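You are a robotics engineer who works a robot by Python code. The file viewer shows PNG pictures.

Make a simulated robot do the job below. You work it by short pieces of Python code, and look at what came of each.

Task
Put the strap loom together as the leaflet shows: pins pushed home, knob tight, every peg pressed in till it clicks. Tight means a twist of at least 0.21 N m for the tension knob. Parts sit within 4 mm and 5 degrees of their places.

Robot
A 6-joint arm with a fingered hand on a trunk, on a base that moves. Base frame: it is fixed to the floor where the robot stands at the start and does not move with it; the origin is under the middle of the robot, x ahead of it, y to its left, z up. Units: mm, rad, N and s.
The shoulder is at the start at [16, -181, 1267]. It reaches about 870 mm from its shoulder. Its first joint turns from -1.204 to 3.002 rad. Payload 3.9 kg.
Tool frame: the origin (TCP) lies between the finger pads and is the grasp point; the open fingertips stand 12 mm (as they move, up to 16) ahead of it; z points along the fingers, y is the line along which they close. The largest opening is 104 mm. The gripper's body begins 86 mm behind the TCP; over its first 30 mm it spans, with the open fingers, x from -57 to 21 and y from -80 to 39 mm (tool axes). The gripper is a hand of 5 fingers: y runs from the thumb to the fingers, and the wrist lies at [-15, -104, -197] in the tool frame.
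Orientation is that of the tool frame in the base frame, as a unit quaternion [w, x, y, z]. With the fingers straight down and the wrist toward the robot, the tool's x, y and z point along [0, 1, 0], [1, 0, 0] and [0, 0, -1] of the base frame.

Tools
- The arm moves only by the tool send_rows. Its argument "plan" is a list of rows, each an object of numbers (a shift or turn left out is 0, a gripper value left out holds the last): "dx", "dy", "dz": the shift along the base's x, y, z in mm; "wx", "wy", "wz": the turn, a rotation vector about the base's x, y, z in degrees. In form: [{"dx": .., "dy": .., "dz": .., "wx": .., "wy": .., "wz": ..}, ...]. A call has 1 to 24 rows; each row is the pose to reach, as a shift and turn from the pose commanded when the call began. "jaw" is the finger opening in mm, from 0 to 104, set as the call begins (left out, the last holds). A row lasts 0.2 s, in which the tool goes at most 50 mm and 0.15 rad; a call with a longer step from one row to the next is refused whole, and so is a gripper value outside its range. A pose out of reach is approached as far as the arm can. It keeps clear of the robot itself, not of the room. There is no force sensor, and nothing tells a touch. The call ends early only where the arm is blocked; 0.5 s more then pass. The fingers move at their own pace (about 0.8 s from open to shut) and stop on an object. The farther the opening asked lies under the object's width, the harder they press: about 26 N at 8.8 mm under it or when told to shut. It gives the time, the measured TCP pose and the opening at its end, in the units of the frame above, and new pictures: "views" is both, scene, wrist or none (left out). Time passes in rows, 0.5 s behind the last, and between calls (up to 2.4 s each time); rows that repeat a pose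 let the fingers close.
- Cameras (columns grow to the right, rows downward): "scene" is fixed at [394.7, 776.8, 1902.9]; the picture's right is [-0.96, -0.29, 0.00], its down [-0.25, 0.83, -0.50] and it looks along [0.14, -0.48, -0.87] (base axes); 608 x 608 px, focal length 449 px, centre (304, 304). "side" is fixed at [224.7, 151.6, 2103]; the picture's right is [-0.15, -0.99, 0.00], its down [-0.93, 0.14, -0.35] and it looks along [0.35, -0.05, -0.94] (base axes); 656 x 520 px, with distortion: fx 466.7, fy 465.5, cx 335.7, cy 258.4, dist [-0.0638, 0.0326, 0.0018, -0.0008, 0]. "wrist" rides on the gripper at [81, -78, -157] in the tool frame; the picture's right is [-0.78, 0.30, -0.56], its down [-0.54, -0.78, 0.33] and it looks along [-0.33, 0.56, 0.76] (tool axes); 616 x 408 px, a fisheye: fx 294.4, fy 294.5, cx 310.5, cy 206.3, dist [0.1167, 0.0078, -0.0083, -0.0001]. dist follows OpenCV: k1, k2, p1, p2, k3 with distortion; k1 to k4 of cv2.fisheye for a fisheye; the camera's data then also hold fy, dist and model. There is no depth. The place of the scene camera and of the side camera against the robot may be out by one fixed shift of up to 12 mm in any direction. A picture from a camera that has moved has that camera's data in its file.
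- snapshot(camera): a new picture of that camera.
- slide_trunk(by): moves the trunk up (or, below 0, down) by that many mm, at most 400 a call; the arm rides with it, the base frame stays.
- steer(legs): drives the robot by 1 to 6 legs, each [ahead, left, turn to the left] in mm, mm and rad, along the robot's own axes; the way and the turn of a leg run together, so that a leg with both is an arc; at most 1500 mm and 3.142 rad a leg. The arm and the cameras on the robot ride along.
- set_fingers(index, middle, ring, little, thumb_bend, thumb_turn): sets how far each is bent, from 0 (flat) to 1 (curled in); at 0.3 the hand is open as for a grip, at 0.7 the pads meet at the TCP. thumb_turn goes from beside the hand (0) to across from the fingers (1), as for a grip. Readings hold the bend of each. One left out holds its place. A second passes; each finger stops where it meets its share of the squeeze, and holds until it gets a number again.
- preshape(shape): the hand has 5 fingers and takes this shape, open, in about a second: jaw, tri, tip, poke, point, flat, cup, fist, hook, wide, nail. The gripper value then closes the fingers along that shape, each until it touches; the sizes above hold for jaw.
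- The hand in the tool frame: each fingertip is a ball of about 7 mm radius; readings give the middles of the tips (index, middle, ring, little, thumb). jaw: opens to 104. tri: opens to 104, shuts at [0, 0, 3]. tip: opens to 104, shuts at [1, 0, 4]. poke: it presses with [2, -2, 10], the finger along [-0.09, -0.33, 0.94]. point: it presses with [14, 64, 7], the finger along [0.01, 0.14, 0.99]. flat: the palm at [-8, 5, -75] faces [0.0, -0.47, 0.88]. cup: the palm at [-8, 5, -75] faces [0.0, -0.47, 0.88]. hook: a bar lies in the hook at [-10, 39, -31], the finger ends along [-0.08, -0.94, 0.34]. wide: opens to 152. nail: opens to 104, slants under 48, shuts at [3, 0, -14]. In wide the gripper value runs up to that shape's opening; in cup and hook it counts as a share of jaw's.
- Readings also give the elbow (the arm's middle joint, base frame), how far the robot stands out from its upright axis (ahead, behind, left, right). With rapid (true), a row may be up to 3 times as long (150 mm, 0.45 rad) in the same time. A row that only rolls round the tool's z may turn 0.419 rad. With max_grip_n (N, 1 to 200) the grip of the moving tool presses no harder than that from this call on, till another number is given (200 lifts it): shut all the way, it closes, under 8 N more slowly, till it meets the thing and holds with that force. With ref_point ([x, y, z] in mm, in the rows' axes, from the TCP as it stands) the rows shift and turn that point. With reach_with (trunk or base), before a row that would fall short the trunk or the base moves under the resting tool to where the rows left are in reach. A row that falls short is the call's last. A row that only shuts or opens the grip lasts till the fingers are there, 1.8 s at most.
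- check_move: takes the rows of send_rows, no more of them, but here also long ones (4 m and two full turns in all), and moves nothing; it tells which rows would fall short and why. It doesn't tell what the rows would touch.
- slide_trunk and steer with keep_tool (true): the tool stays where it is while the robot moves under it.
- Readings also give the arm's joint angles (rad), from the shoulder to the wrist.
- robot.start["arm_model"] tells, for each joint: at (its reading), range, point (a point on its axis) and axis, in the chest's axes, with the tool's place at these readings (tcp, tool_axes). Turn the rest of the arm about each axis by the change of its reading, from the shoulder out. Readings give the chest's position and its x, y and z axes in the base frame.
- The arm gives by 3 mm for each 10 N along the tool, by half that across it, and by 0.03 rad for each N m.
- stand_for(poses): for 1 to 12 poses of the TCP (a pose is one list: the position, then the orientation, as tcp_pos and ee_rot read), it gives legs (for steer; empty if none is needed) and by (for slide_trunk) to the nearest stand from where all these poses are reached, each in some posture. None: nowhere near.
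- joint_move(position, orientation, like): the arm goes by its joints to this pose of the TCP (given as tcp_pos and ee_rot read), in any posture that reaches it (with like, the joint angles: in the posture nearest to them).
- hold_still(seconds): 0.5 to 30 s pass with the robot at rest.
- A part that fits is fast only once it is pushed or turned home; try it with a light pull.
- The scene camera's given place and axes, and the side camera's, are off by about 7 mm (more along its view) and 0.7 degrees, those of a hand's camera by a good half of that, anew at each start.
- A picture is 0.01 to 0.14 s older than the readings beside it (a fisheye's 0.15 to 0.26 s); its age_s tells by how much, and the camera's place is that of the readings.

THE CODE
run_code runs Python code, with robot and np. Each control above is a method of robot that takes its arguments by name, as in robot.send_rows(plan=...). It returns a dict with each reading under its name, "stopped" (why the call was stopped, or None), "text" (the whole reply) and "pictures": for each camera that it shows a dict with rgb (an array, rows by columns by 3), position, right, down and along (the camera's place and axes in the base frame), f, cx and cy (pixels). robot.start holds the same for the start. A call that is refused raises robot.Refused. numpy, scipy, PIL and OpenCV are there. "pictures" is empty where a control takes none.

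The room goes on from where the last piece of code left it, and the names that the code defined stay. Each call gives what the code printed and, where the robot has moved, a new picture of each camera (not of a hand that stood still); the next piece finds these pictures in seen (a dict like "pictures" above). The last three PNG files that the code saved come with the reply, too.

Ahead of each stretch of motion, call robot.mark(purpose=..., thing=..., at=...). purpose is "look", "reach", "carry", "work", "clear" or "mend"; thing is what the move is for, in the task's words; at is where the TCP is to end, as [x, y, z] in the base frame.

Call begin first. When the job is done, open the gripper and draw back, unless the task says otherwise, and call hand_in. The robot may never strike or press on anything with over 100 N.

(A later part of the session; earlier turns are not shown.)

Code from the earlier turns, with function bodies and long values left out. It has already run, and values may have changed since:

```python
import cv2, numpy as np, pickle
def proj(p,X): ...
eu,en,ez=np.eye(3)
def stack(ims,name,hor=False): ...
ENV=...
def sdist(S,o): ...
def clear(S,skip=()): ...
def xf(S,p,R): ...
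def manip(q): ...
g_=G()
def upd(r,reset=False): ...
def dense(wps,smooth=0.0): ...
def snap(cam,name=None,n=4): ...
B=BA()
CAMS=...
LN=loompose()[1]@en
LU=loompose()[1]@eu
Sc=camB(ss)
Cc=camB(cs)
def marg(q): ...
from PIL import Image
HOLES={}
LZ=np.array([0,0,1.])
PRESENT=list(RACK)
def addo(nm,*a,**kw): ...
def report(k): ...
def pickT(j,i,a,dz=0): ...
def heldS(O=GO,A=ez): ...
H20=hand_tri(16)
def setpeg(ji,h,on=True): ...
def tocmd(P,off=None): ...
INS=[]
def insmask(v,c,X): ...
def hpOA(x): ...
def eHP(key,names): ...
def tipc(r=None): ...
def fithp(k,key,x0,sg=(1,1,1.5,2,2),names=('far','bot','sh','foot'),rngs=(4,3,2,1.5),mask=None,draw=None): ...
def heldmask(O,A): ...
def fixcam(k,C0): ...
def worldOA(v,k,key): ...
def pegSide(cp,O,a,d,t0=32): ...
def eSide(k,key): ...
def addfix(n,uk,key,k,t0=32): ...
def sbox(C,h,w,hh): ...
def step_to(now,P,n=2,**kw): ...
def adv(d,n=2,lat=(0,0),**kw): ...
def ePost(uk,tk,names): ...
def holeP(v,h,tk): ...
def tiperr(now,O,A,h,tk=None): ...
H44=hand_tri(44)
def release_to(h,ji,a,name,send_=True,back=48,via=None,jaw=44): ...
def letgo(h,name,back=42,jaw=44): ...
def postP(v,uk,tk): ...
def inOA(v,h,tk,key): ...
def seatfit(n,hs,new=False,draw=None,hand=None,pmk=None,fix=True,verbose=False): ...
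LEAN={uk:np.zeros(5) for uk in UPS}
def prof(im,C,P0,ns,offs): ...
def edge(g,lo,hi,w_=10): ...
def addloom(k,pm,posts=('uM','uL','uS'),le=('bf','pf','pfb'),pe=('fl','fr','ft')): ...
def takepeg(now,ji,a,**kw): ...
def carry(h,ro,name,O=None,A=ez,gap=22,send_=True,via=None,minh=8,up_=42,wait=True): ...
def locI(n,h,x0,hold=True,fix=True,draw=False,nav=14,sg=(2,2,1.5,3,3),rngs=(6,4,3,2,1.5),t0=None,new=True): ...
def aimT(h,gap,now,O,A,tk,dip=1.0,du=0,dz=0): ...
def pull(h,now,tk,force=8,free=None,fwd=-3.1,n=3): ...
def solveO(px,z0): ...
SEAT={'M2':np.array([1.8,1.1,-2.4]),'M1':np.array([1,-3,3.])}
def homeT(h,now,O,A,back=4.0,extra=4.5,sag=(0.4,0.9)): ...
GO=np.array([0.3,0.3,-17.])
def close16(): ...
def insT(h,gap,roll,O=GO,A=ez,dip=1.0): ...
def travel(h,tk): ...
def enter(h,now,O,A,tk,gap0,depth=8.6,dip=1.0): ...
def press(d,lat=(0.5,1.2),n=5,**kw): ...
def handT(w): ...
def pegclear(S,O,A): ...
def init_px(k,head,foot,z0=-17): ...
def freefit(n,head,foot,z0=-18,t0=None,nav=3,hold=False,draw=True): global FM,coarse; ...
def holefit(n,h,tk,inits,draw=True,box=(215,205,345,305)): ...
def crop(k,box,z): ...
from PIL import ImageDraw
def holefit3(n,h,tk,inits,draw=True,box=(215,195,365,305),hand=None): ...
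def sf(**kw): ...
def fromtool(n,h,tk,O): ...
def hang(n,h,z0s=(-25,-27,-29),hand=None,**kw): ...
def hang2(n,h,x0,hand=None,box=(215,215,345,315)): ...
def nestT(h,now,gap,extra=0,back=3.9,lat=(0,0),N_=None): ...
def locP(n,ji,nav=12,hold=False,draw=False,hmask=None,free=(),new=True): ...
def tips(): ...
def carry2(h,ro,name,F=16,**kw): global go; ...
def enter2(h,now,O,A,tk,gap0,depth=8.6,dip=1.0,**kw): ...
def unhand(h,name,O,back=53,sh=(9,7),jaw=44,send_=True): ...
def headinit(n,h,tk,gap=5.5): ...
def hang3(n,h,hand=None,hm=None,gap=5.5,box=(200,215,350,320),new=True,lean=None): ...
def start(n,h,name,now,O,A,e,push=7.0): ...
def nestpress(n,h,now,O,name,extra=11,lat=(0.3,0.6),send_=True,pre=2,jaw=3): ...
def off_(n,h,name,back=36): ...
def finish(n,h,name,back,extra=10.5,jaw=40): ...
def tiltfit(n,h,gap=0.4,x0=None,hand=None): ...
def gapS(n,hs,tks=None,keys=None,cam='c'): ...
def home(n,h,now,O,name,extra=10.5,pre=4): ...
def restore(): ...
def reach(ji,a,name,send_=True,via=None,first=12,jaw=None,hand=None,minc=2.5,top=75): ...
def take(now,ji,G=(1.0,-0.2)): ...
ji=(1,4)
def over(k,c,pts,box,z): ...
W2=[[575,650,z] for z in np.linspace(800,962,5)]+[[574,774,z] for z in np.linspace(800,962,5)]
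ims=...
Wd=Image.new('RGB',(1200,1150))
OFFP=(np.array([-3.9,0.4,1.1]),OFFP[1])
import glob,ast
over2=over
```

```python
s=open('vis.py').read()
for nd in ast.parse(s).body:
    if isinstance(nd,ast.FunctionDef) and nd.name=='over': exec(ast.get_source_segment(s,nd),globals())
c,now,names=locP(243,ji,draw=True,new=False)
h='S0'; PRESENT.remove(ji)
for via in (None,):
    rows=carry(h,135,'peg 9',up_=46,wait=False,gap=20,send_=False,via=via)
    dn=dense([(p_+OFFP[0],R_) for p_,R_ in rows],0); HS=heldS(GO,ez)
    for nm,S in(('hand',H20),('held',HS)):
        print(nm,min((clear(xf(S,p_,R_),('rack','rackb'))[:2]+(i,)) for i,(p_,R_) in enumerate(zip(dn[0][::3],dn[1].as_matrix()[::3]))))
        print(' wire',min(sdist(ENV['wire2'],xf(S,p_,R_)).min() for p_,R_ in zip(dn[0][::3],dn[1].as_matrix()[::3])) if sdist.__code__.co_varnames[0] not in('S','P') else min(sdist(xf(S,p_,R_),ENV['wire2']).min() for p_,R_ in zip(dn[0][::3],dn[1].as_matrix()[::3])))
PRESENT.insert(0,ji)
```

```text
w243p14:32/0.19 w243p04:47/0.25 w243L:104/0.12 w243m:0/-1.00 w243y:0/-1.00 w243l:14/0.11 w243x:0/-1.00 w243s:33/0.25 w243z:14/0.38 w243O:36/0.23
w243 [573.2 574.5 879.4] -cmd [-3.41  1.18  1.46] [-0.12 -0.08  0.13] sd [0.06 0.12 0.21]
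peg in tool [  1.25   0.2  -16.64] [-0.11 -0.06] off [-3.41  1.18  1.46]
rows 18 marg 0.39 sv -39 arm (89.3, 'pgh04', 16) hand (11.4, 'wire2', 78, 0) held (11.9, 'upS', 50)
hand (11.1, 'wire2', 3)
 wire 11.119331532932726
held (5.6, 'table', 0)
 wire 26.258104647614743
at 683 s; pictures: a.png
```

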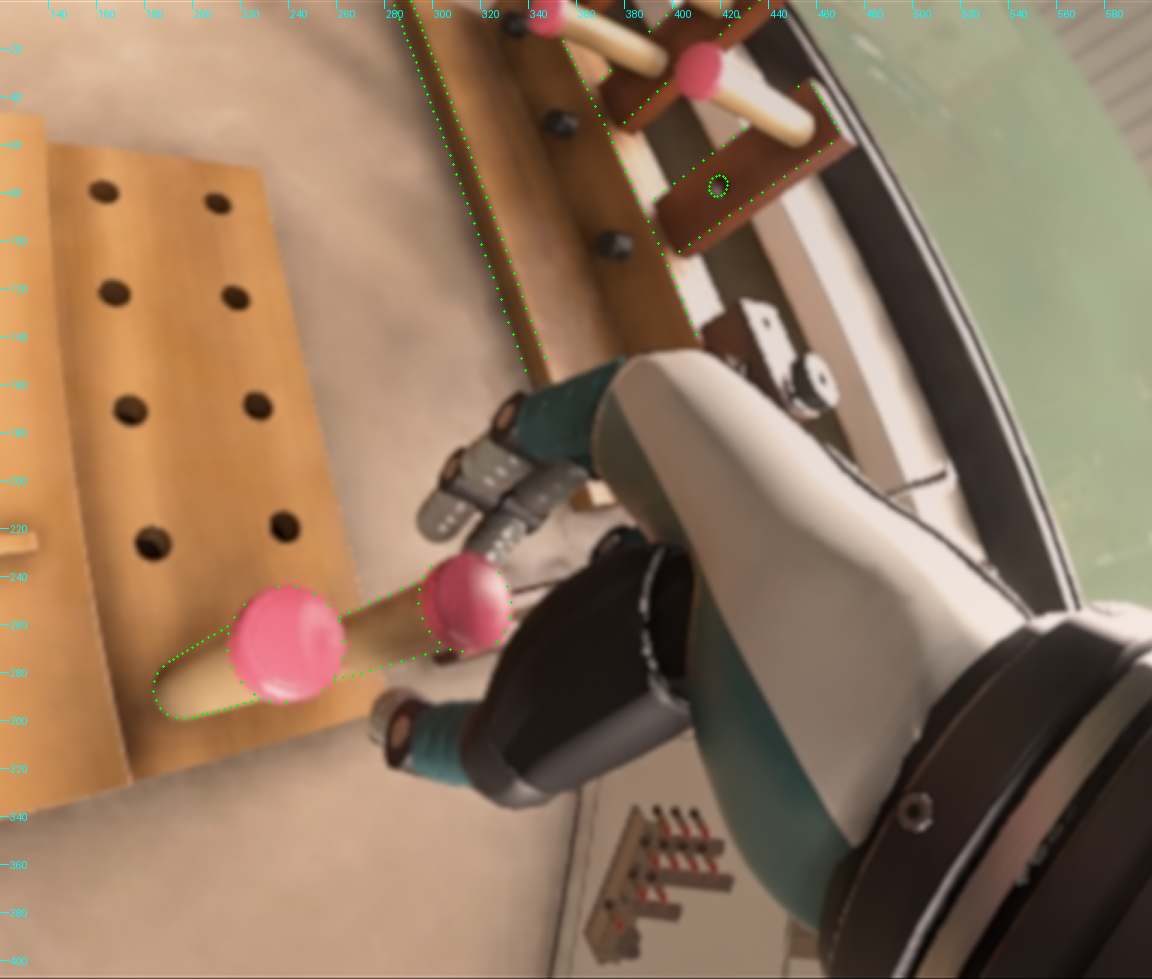

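```python
take(now,ji)
carry2(h,135,'peg 9',F=13,up_=46,wait=False,gap=20)
now,O,A,e=locI(244,h,np.r_[0,0,-17.5,0,0],draw=True); tips()
```

```text
[-0.5  0.1  0. ]
t=684.9 tcp=[576.  576.7 876.6] err=[-0.6  3.4 -1.3] [0.11 0.09 0.45]deg open=11.8 q=[ 0.12  1.11  1.29  1.54 -1.05 -0.8 ] stop=None
tips [[8.5, 11.8, 3.7], [-8.8, 11.1, 3.9], [-0.3, -17.8, 3.5]] diff 0.7 open 11.8
rows 18 marg 0.40 sv -39 arm (89.3, 'pgh04', 16) hand (11.4, 'wire2', 78, 0) held (11.9, 'upS', 50)
t=689.0 tcp=[378.7 732.8 892.5] err=[-0.7  2.7 -0.3] [0.23 0.03 0.12]deg open=10.6 q=[ 0.4   0.46  1.25  0.75 -0.57 -2.6 ] stop=None
[[9.8, 10.5, 4.2], [-9.5, 9.8, 3.4], [0.0, -14.8, 2.6]]
hand camera alone: tenon - hole u 1.44 z 0.33  shoulder gap 20.31  axis deg (u,z) [ 0.74 -0.56]
w244T:29/0.09 w244U:0/-1.00 w244H:32/0.12 s244H:13/1.07 c244H:0/-1.00
in hand [  1.55  -0.55 -18.05   0.12  -1.23] lean [-2.14  0.05 -0.05 -0.    0.05] off [-4.27  2.04  0.36] tips [[9.8, 10.5], [-9.5, 9.8], [0.0, -14.8]]
tenon - hole u 1.55 z 0.43  shoulder gap 20.41  axis deg (u,z) [ 0.71 -0.8 ]
tips [[9.8, 10.5, 4.2], [-9.5, 9.8, 3.4], [0.0, -14.8, 2.6]] diff 0.7 open 10.6
at 689 s; pictures: scene, wrist, side, a.png
```

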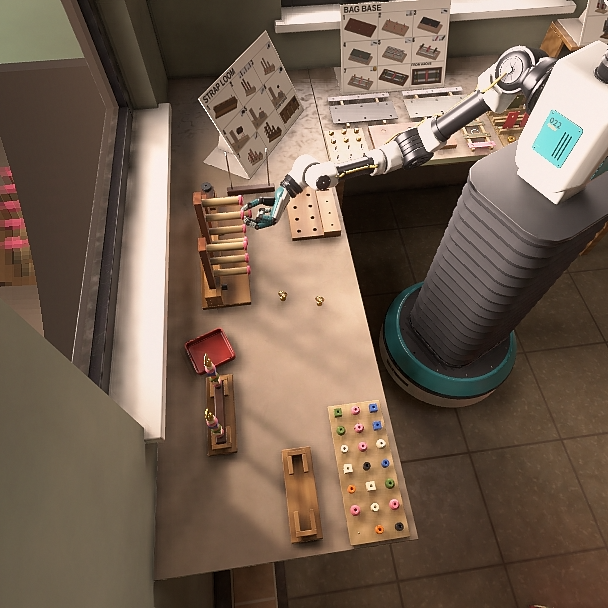

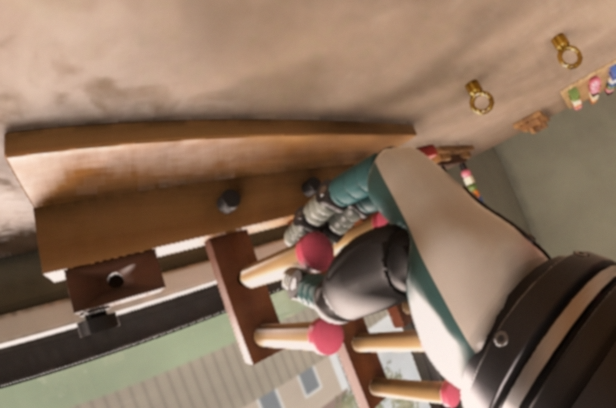

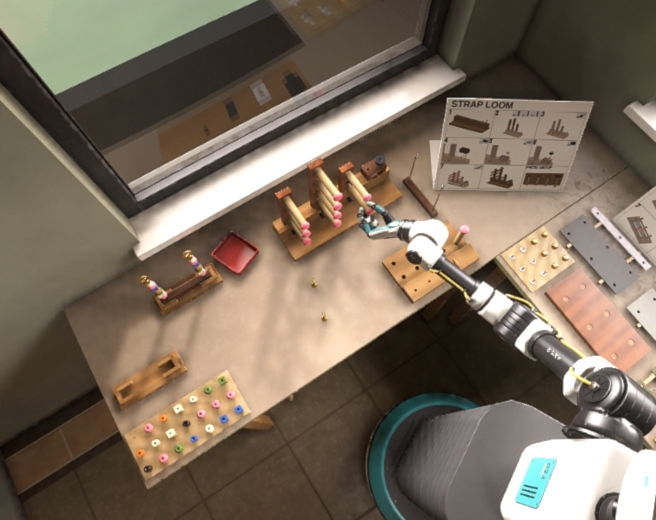

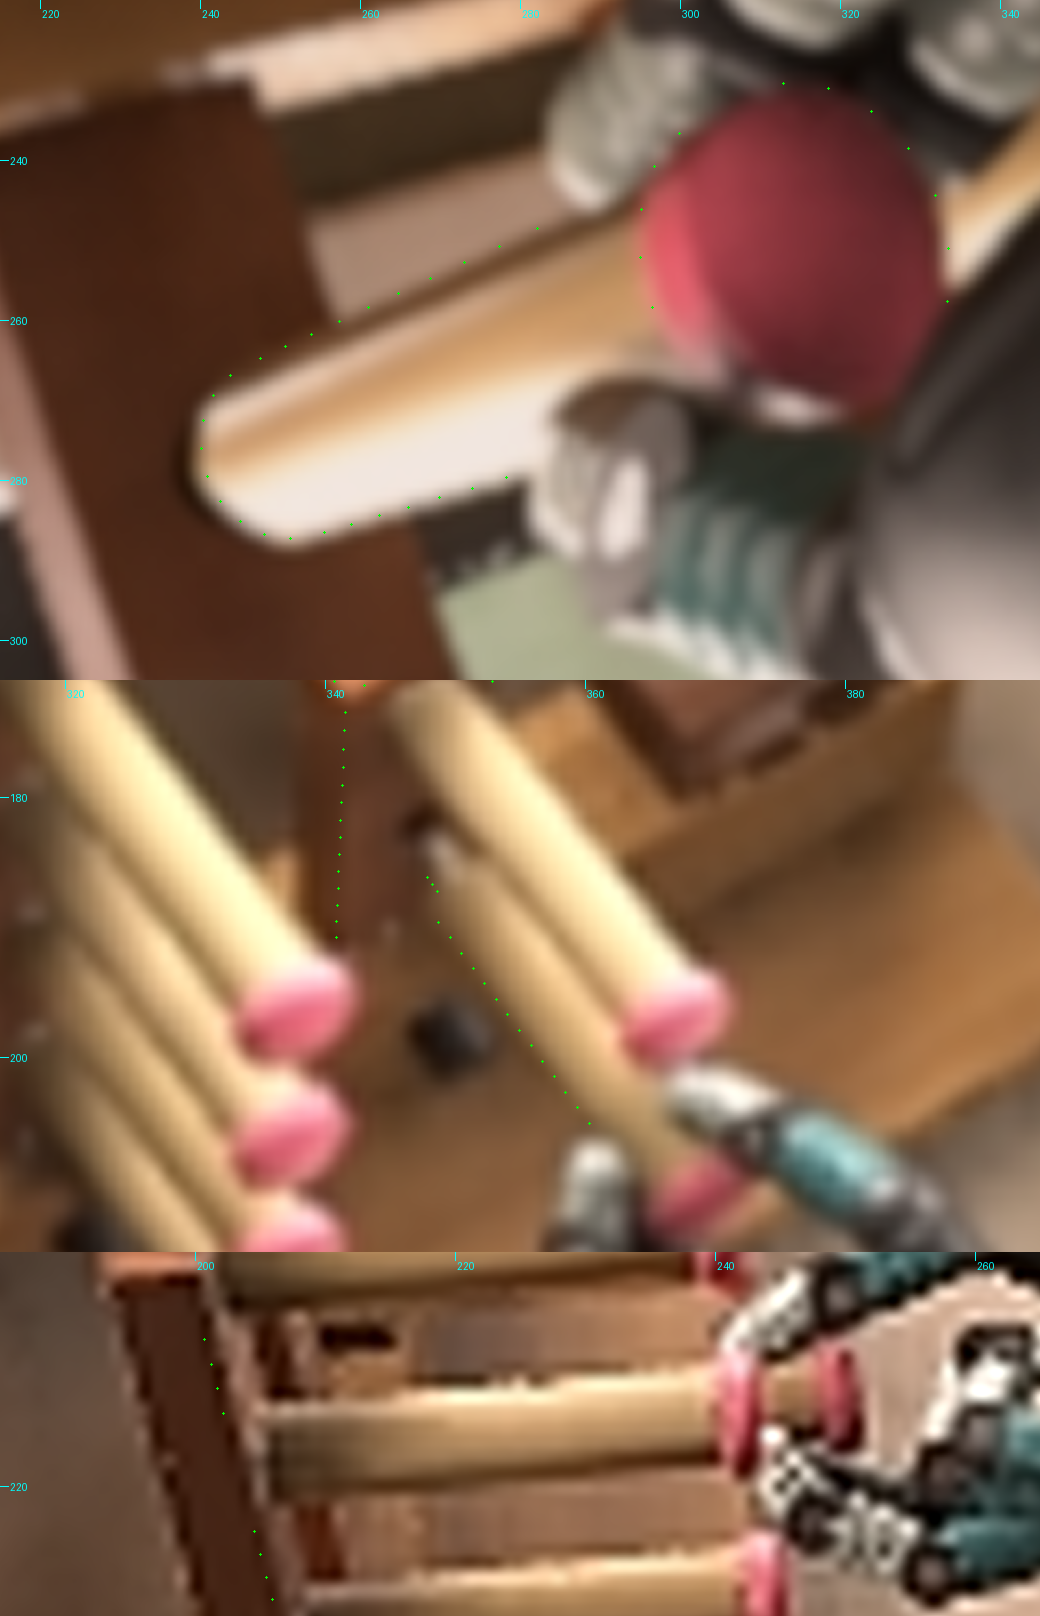

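```python
now,O,A,e=start(244,h,'peg 9',now,O,A,e,push=6.6)
```

```text
move [-0.4 13.9  0.7] [-0.7  0.   0.7] [14.4 10.5  6.5]
t=690.4 tcp=[376.8 744.3 892. ] err=[-2.   0.2 -1.5] [ 0.14  0.05 -0.09]deg open=11.2 q=[ 0.46  0.46  1.17  0.8  -0.58 -2.67] stop=None
tips [[8.3, 11.1, 4.7], [-9.5, 9.8, 3.4], [0.0, -14.8, 2.6]] diff 1.3 open 11.2
hand camera alone: tenon - hole u 0.03 z 0.29  shoulder gap 9.60  axis deg (u,z) [0.13 0.35]
w245T:29/0.11 w245U:0/-1.00 w245H:30/0.14 s245H:14/0.94 c245H:0/-1.00
in hand [  1.62  -0.71 -18.6   -0.33  -1.53] lean [ 2.89  0.09  0.03 -0.02  0.12] off [-4.08  0.61 -0.49] tips [[8.3, 11.1], [-9.5, 9.8], [0.0, -14.8]]
tenon - hole u 0.38 z 0.16  shoulder gap 10.24  axis deg (u,z) [0.07 0.59]
tips [[8.3, 11.1, 4.7], [-9.5, 9.8, 3.4], [0.0, -14.8, 2.6]] diff 1.3 open 11.2
t=691.9 tcp=[377.8 750.  892.2] err=[-1.3 -1.5 -1.6] [0.11 0.21 0.07]deg open=11.1 q=[ 0.49  0.45  1.12  0.83 -0.58 -2.71] stop=None
tips [[8.3, 11.1, 4.7], [-9.7, 9.9, 2.8], [0.0, -14.8, 2.6]] diff 1.2 open 11.1
hand camera alone: tenon - hole u -0.15 z 0.12  shoulder gap 4.85  axis deg (u,z) [-0.6   0.53]
w246T:29/0.08 w246U:0/-1.00 w246H:30/0.10 s246H:13/1.03 c246H:0/-1.00
in hand [  1.66  -0.82 -19.1   -0.82  -1.15] lean [ 3.14  0.16  0.02 -0.05  0.06] off [-3.5  -1.35 -1.14] tips [[8.3, 11.1], [-9.7, 9.9], [0.0, -14.8]]
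tenon - hole u 0.13 z 0.02  shoulder gap 5.37  axis deg (u,z) [-0.65  0.72]
at 692 s; pictures: scene, wrist, side, a.png
```

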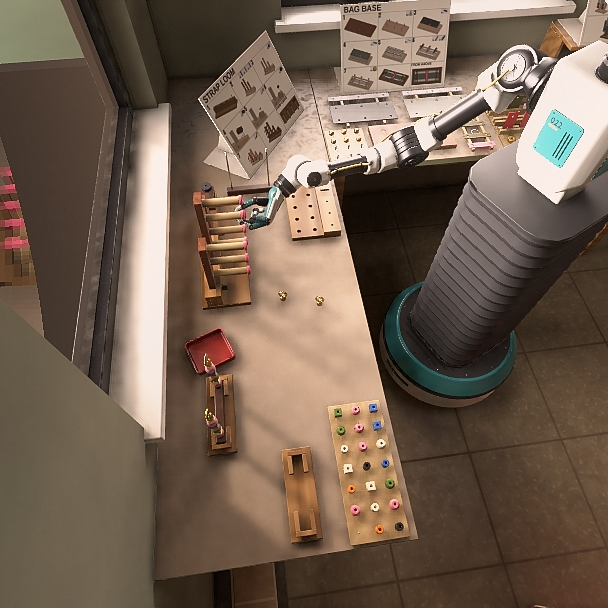

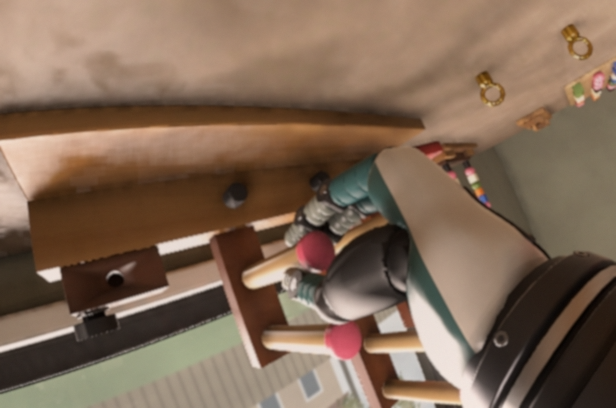

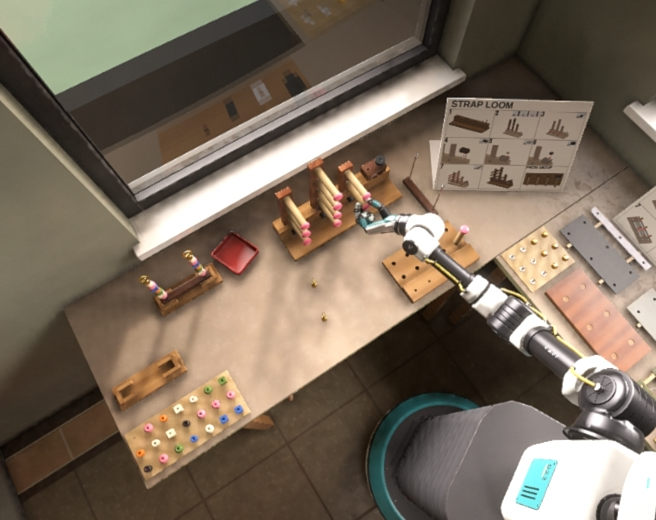

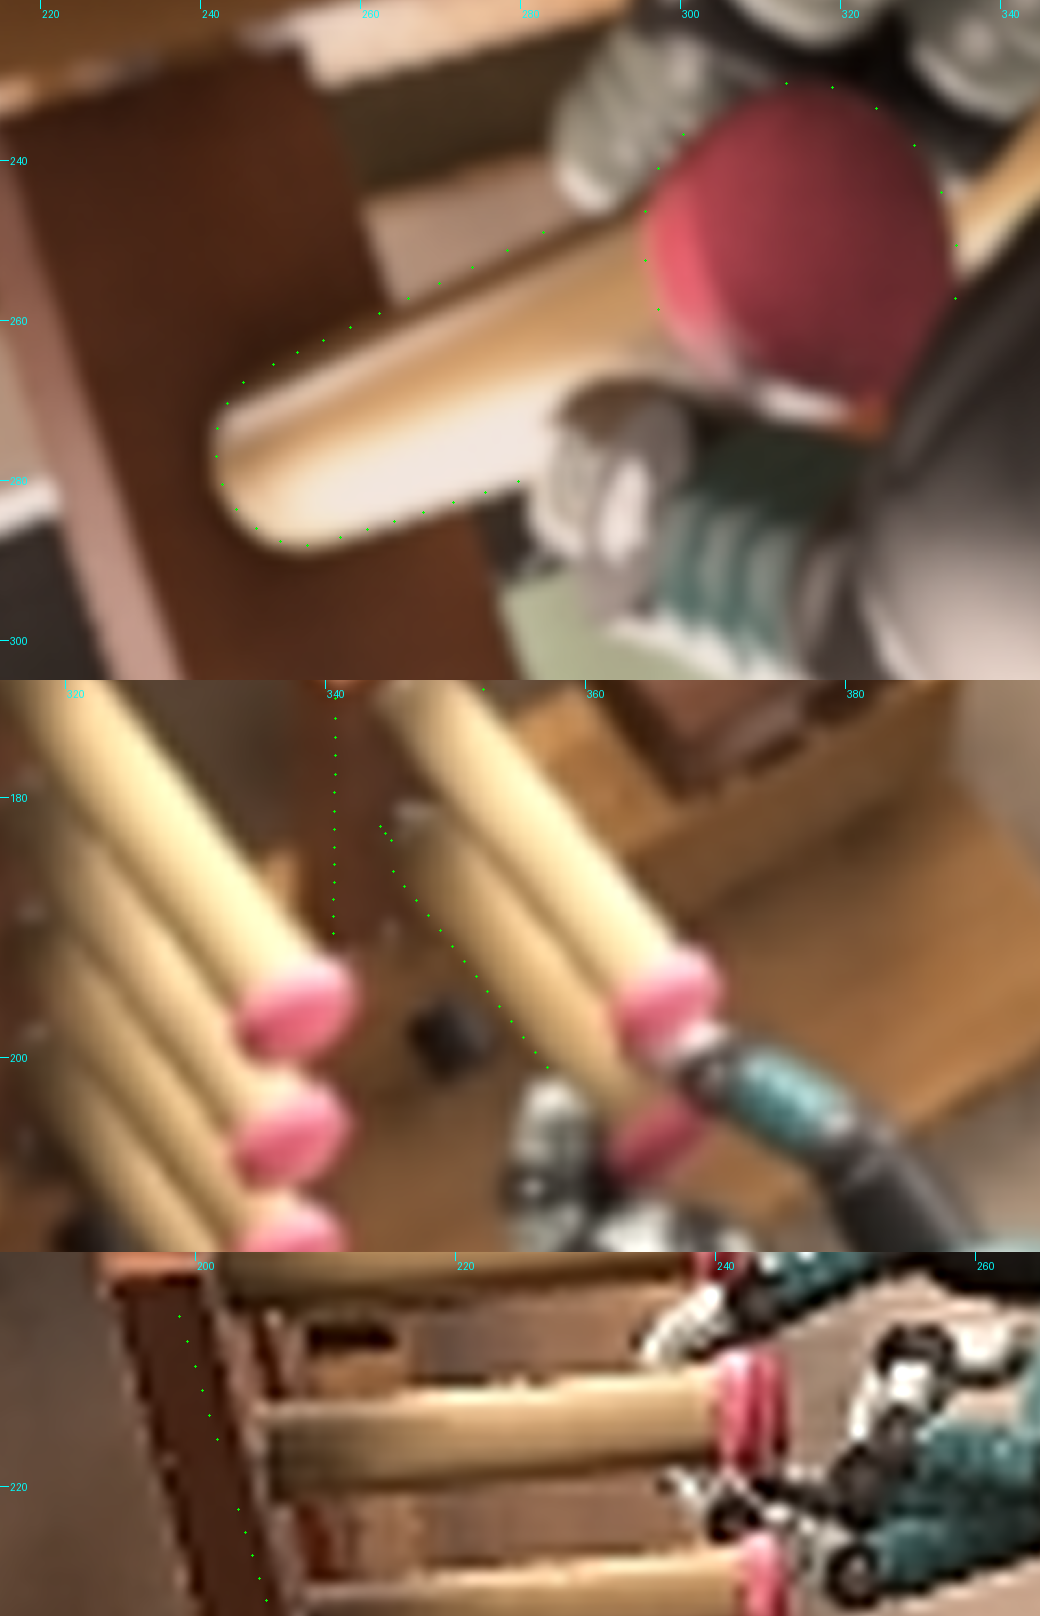

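```python
unhand(h,'peg 9',None,back=46,sh=(1,0),jaw=40)
r=robot.hold_still(seconds=0.5); upd(r)
now,O,A=hang3(247,h,lean=-2.2)
print('side',gapS(247,[h],keys={h:'ih247'},cam='s'))
nestpress(247,h,now,O,'peg 9',extra=10.3,pre=4,send_=False);
stack([B.draw(['w247I'],(200,215,350,320),6),B.draw(['s247I'],sbox(Sc,h,42,30),13)],'a.png')
```

```text
rows=4 ikerr=0.0 marg=0.27 sv=-56..-50 dq=0.11 arm=(91.2, 'pgh04', 3) hand=(16.4, 'ihS1', 29, 0) held=(1000000000.0,) qend=[ 0.32  0.47  1.35  0.72 -0.59 -2.52]
t=694.5 tcp=[378.  707.3 893.7] err=[-2.3  1.9  0.6] [ 0.13  0.13 -0.01]deg open=40.1 q=[ 0.3   0.47  1.37  0.7  -0.59 -2.51] stop=None
uM lean [-2.99 -0.25 -0.02 -0.15 -0.08]; uL lean [-3.05  0.03 -0.01 -0.06  0.  ]; uS lean [-3.38 -0.02 -0.05 -0.13  0.03]; 
S1 gap, tilt u, z [ 0.18 -0.63 -0.11] +- [0.86 0.54 0.31]
init [ 5.5 -0.5  0.5]
32.7 [ 5.26 -0.77  0.25]
in tool: head [ 3.8  0.2 21.1] at tips [4.4 0.7 3.5] [-1.9 -1.9]
side {'S0': 5.68}
contact at 8.7 post back at 11.2 end 26.8 lat [3.4 0.  2.7] [2.  0.  3.1] 10 rows
at 695 s; pictures: scene, wrist, side, a.png
```

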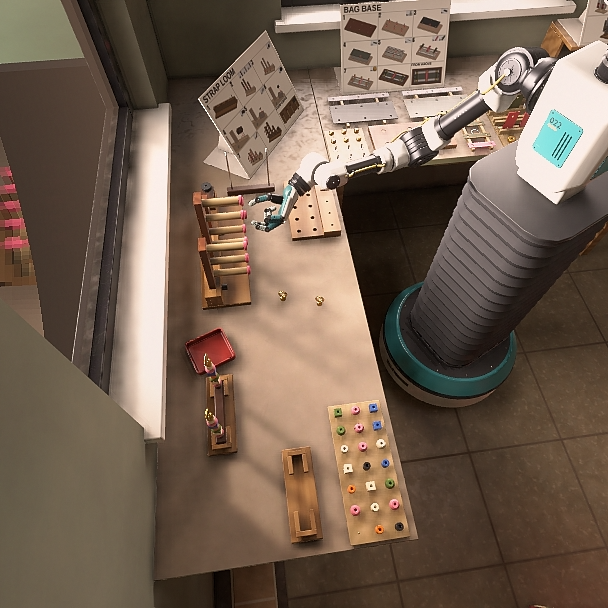

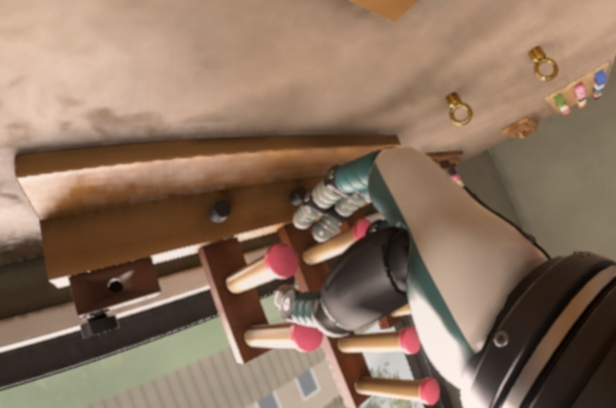

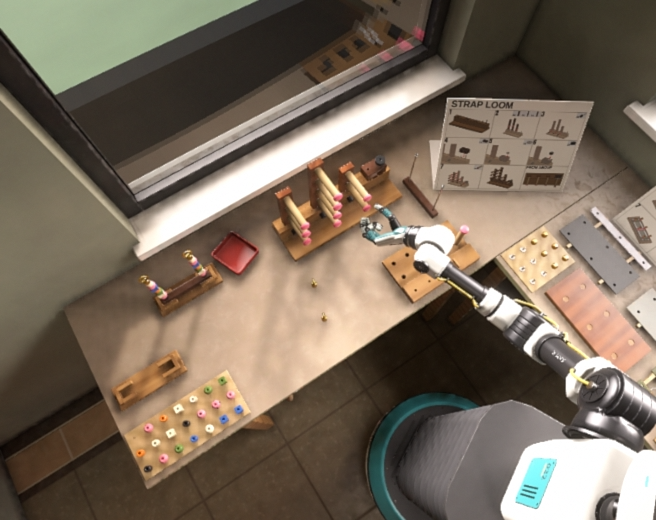

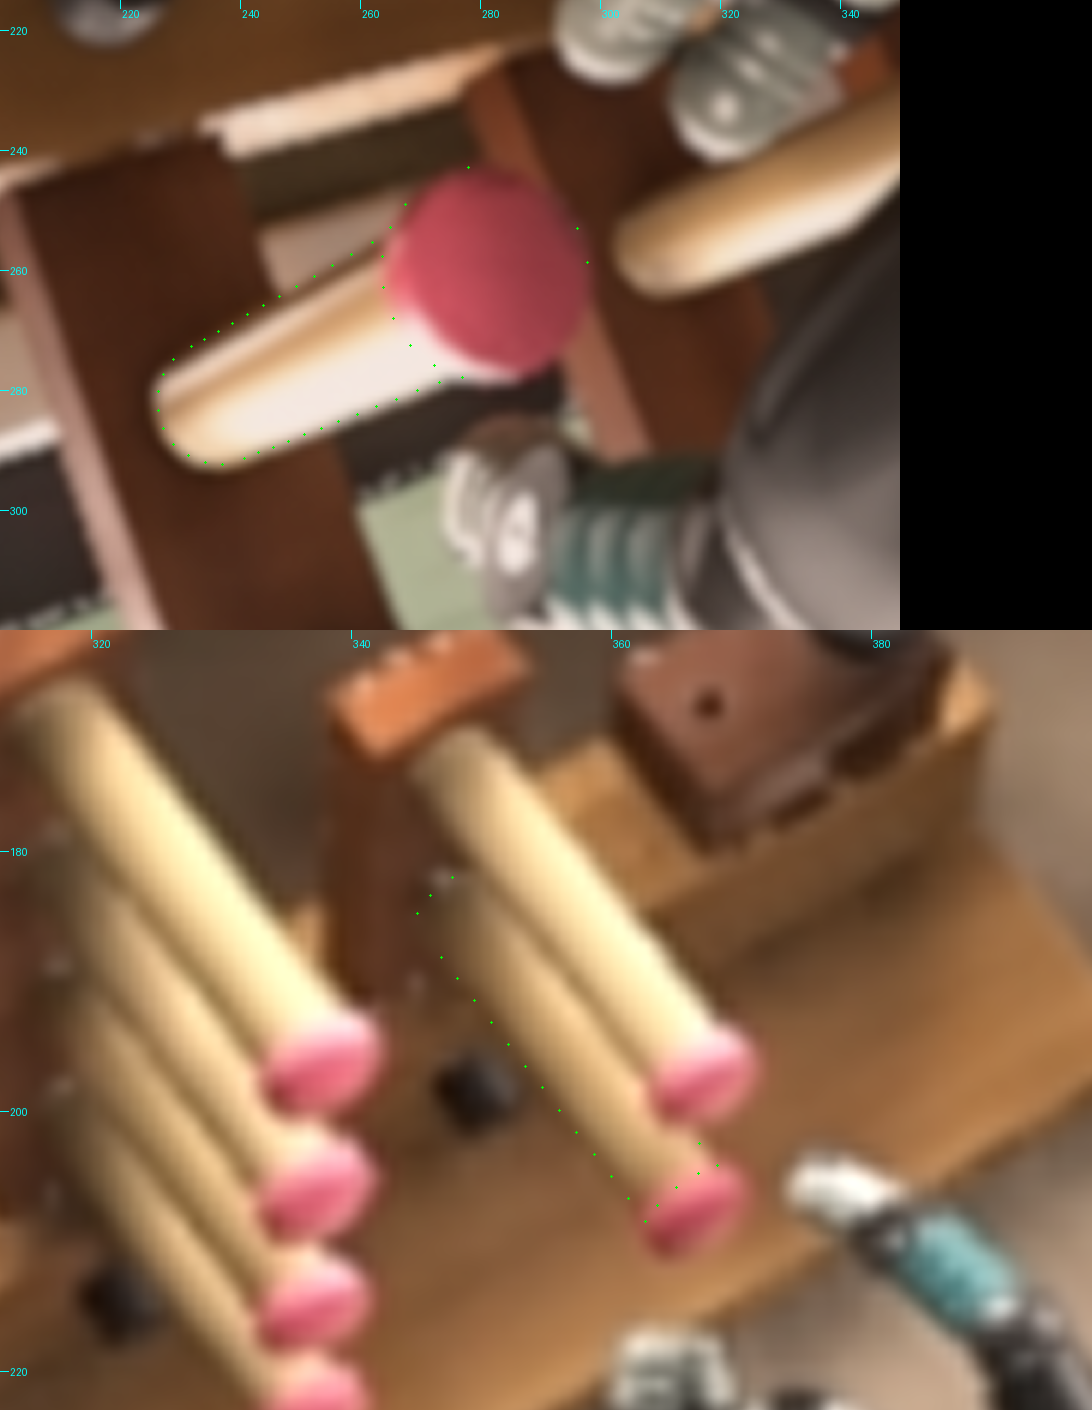

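```python
def home(n,h,now,O,name,extra=10.5,pre=4,lat=(-0.8,0.6)):
    nestpress(n,h,now,O,name,extra=extra,pre=pre,lat=lat)
    r=robot.hold_still(seconds=0.5); upd(r)
    if h!='B': LEAN['u'+h[0]][0]=3.6
    now,O,A=hang2(n+1,h,[0.3,0,0]); x=tiltfit(n+1,h,0.2); print('off',(now[0]-g_.cmd[0]).round(1),'side centroid',gapS(n+1,[h],keys={h:'ih%d'%(n+1)},cam='s')); return now,x
now,x=home(247,h,now,O,'peg 9',extra=10.2)
stack([B.draw(['w248I'],(200,215,350,320),6),B.draw(['s248I'],sbox(Sc,h,42,30),13)],'a.png')
```

```text
contact at 8.7 post back at 11.2 end 26.7 lat [2.3 0.  2.7] [0.9 0.  3.1] 10 rows
t=697.4 tcp=[381.7 724.9 894.8] err=[ 0.8 -7.3 -1.4] [-0.09  0.2  -0.12]deg open=4.9 q=[ 0.38  0.47  1.26  0.77 -0.59 -2.59] stop=None
tips [[7.9, 4.6, 2.9], [-8.8, 6.6, 2.1], [0.7, -7.1, 0.7]] diff -2.0 open 4.9
uM lean [-3.08 -0.29 -0.02 -0.15 -0.08]; uL lean [-3.19  0.06 -0.01  0.    0.  ]; uS lean [ 3.25  0.28  0.04 -0.03  0.05]; 
S1 gap, tilt u, z [ 0.39 -0.78 -0.27] +- [0.76 0.52 0.29]
29.7 [ 0.61 -1.69  0.74]
25.8 [-0.44  0.39  0.54]
25.1 [0.14 0.35 0.81]
20.3 [-0.06 -0.84 -0.31]
in tool: head [ 2.8  0.  11.6] at tips [3.  0.1 3.5] [-1.8 -0.4]
tilt [ 0.21 -1.58  0.74] head in tool [ 2.6  0.2 12. ]
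off [-2.9 -7.7 -1.1] side centroid {'S0': 0.11}
at 698 s; pictures: scene, wrist, side, a.png
```

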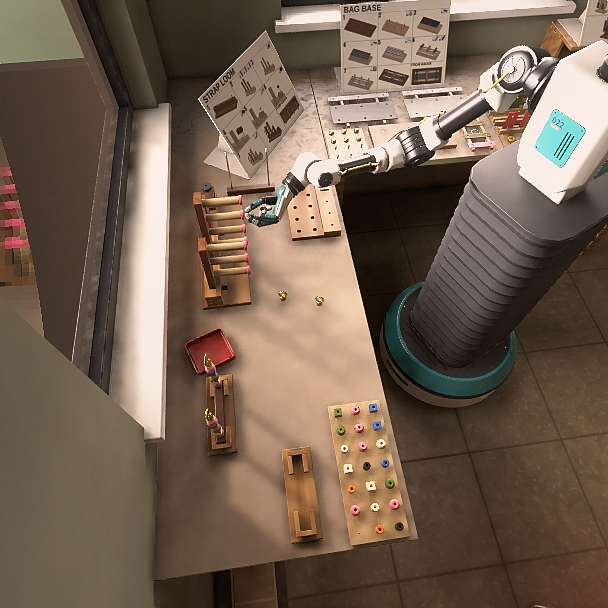

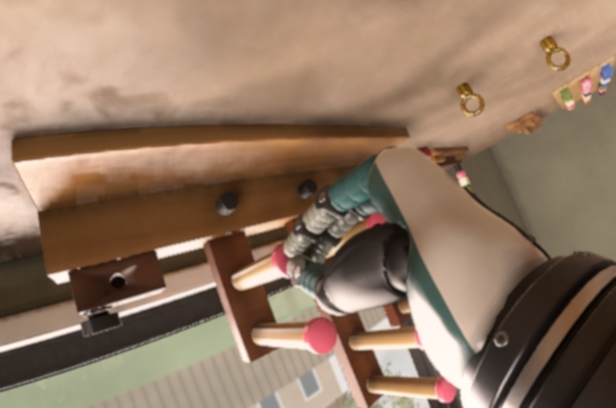

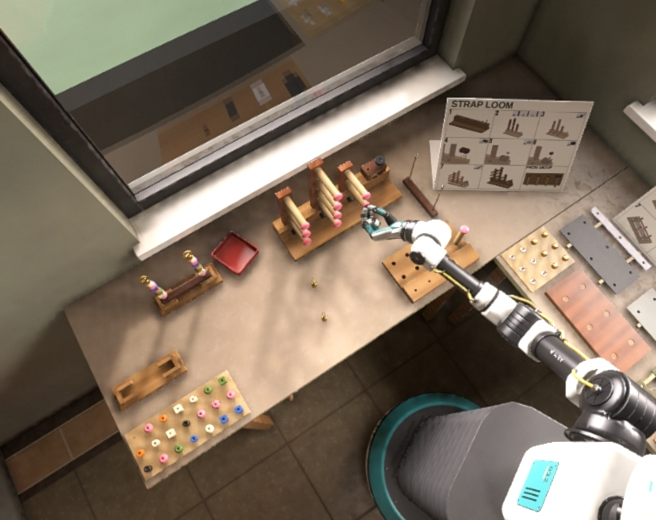

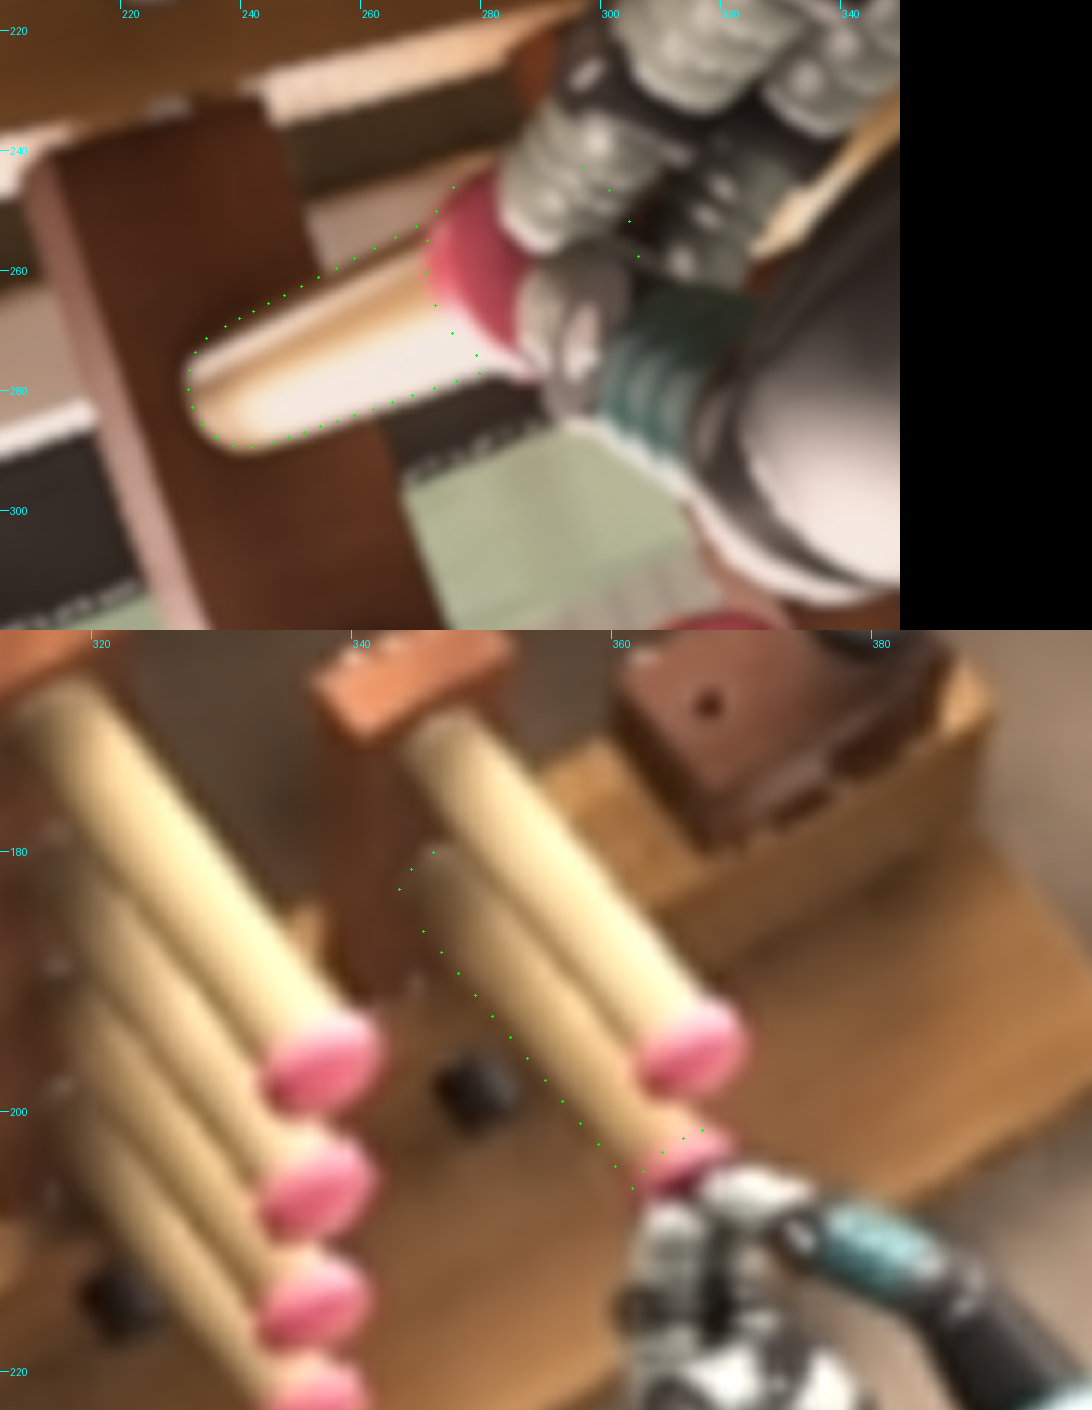

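```python
now=off_(249,h,'peg 9',back=36); SEAT['S0']=np.array([0.2,-0.8,0.3])
print('side',gapS(249,INS,cam='s'))
Hb=HOLES['B']; print(Hb)
circ=lambda r,d=0:[Hb+LN*d+r*(LU*np.cos(t)+LZ*np.sin(t)) for t in np.arange(12)*np.pi/6]
ims=[]
for k in('w249','w247','w239','w236'):
    c=CAMS[k](B.v); u,v=proj(c,Hb[None])[0]; ims.append(over2(k,c,circ(6.2),(int(u)-50,int(v)-45,int(u)+50,int(v)+45),6))
Wd=Image.new('RGB',(1200,1080))
for i,m in enumerate(ims): Wd.paste(m,(600*(i%2),540*(i//2)))
Wd.save('a.png')
```

```text
t=699.0 tcp=[379.4 697.2 893.6] err=[-1.8  1.1 -2.6] [ 0.13  0.13 -0.01]deg open=5.1 q=[ 0.26  0.48  1.43  0.68 -0.59 -2.47] stop=None
uM lean [-2.94 -0.3  -0.02 -0.18 -0.08]; uL lean [-3.11  0.03 -0.01 -0.05  0.  ]; uS lean [-3.36  0.   -0.04 -0.13  0.06]; 
S0 gap, tilt u, z [0.33 0.51 0.33] +- [0.84 0.53 0.3 ]
{'M2': 0.8, 'M1': -0.1, 'M0': 0.1, 'L3': 1.2, 'L2': 1.1, 'L1': -0.1, 'L0': 0.8, 'S1': -2.5, 'S0': -2.6}
side {'M2': 2.77, 'M1': 1.82, 'M0': 1.21, 'L3': 4.02, 'L2': 3.2, 'L1': 2.31, 'L0': 1.53, 'S1': 2.87, 'S0': 1.21}
[481.17 823.88 863.06]
at 699 s; pictures: scene, wrist, side, a.png
```

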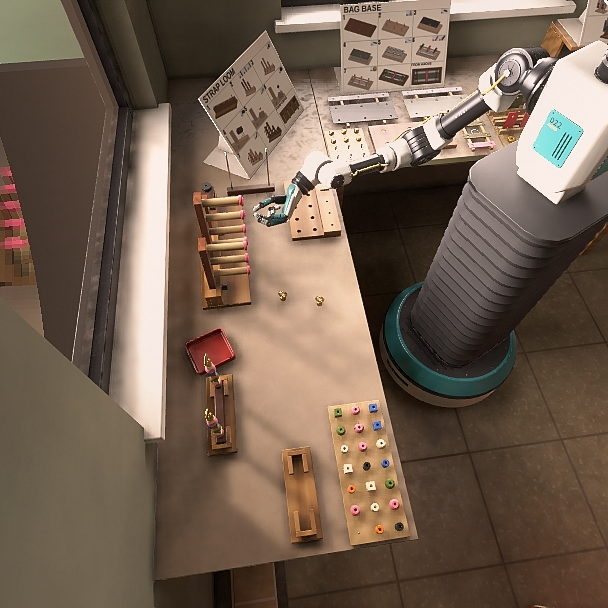

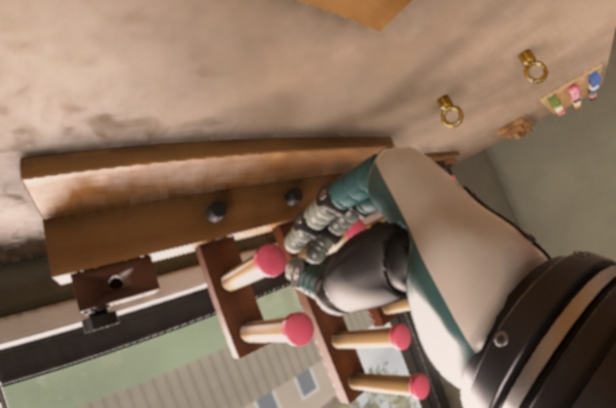

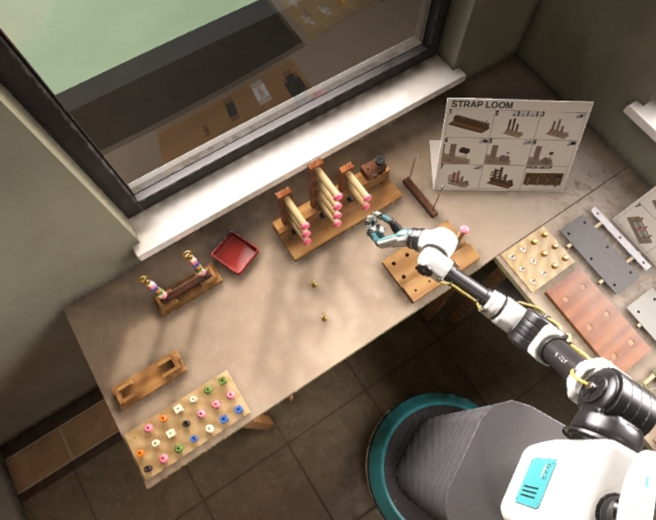

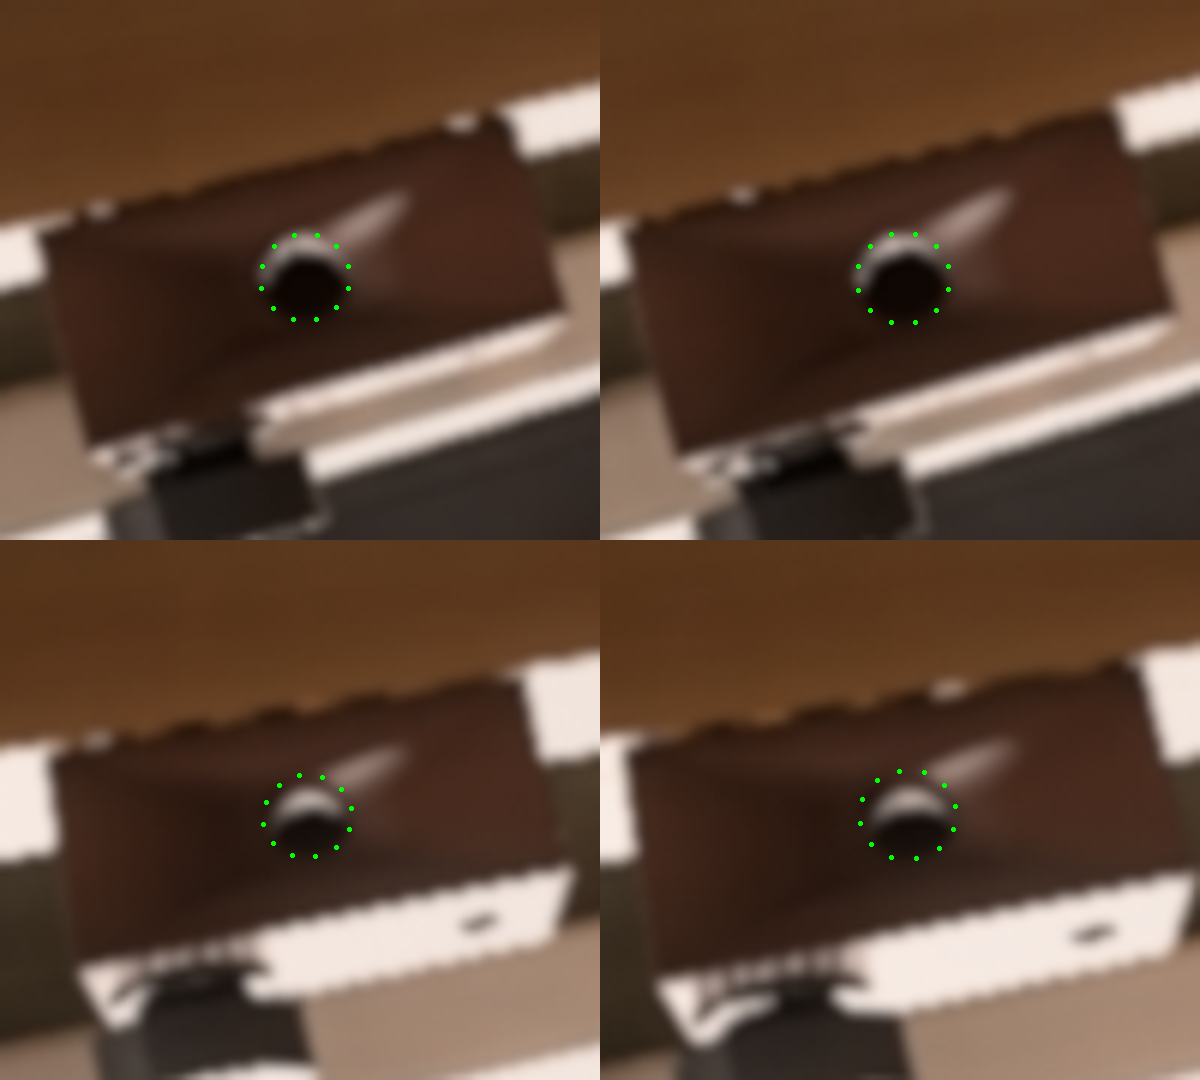

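```python
ji=(0,4); h='B'
for a in (160,165,170): 
    print('az',a); rows=reach(ji,a,'peg 10',send_=False,first=6,top=66)
print(ENV['plate'],ENV['beam'],ENV['rack'],ENV['rackb'])
q0=g_.q.copy()
for ro in (75,90,105,120):
    P=insT('B',5,ro); q,e=g_.stn.ik(*P,q0); P2=insT('B',50,ro); q2,_=g_.stn.ik(*P2,q)
    setpeg(ji,None)
    print('roll',ro,'ik',round(e,1),q.round(2),'marg %.2f %.2f'%(marg(q),marg(q2)),'sv %.0f %.0f'%(manip(q),manip(q2)),'H44',clear(xf(H44,*P),())[:2],clear(xf(H44,*P2),())[:2],'arm',clear(g_.stn.arm(q),())[:2],clear(g_.stn.arm(q2),())[:2])
restore()
```

```text
az 160
rows=17 ikerr=0.0 marg=0.68 sv=-76..-18 dq=0.20 arm=(121.8, 'leaf1', 16) hand=(39.0, 'ihS0', 91, 0) held=(1000000000.0,) qend=[-0.    1.21  1.32  1.82 -1.15 -1.16]
end [[-1.0, 1.0, 56.0], [-0.0, 0.0, 19.0], [0.0, 0.0, 6.0]] own peg (10.9, 90) others (dense) (39.0, 'ihS0')
az 165
rows=16 ikerr=0.0 marg=0.69 sv=-77..-26 dq=0.20 arm=(117.6, 'leaf1', 15) hand=(39.6, 'ihS0', 91, 0) held=(1000000000.0,) qend=[ 0.08  1.16  1.27  1.77 -1.26 -1.24]
end [[-1.0, 1.0, 59.0], [-0.0, 0.0, 20.0], [0.0, 0.0, 6.0]] own peg (10.7, 90) others (dense) (39.6, 'ihS0')
az 170
rows=16 ikerr=0.0 marg=0.64 sv=-77..-31 dq=0.19 arm=(114.0, 'leaf1', 15) hand=(39.7, 'ihS0', 91, 0) held=(1000000000.0,) qend=[ 0.16  1.12  1.22  1.72 -1.37 -1.33]
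end [[-1.0, 1.0, 58.0], [-0.0, 0.0, 19.0], [0.0, 0.0, 6.0]] own peg (10.8, 90) others (dense) (39.7, 'ihS0')
(array([330.51, 808.95, 788.95]), array([199.3,  66. ,   8.2]), np.float64(0.009801216237648241)) (array([330.19, 841.95, 821.95]), array([199.3,  22.1,  25. ]), np.float64(0.009801216237648241)) (array([474.41, 470.05, 796.  ]), array([127.,  27.,  15.]), np.float64(0.008726646259971648)) (array([472.5, 546.6, 788.7]), array([127.,  51.,   9.]), np.float64(0.009599310885968814))
roll 75 ik 0.0 [ 0.47  0.4   0.89 -0.26 -0.56 -2.69] marg 0.32 0.37 sv -48 -60 H44 (26.9, 'plate') (20.9, 'rackb') arm (67.7, 'rack') (63.0, 'rack')
roll 90 ik 0.0 [ 0.44  0.45  0.99  0.1  -0.57 -2.76] marg 0.25 0.38 sv -57 -65 H44 (28.6, 'plate') (28.4, 'rackb') arm (94.4, 'rack') (85.1, 'rack')
roll 105 ik 0.0 [ 0.42  0.51  1.04  0.46 -0.55 -2.81] marg 0.19 0.39 sv -55 -61 H44 (28.2, 'plate') (29.6, 'rackb') arm (80.3, 'wire2') (101.7, 'rack')
roll 120 ik 0.0 [ 0.41  0.58  1.05  0.86 -0.52 -2.9 ] marg 0.10 0.35 sv -44 -48 H44 (29.9, 'plate') (32.0, 'rackb') arm (67.9, 'wire2') (96.2, 'wbar')
at 699 s; pictures: none, as the robot has not moved
```

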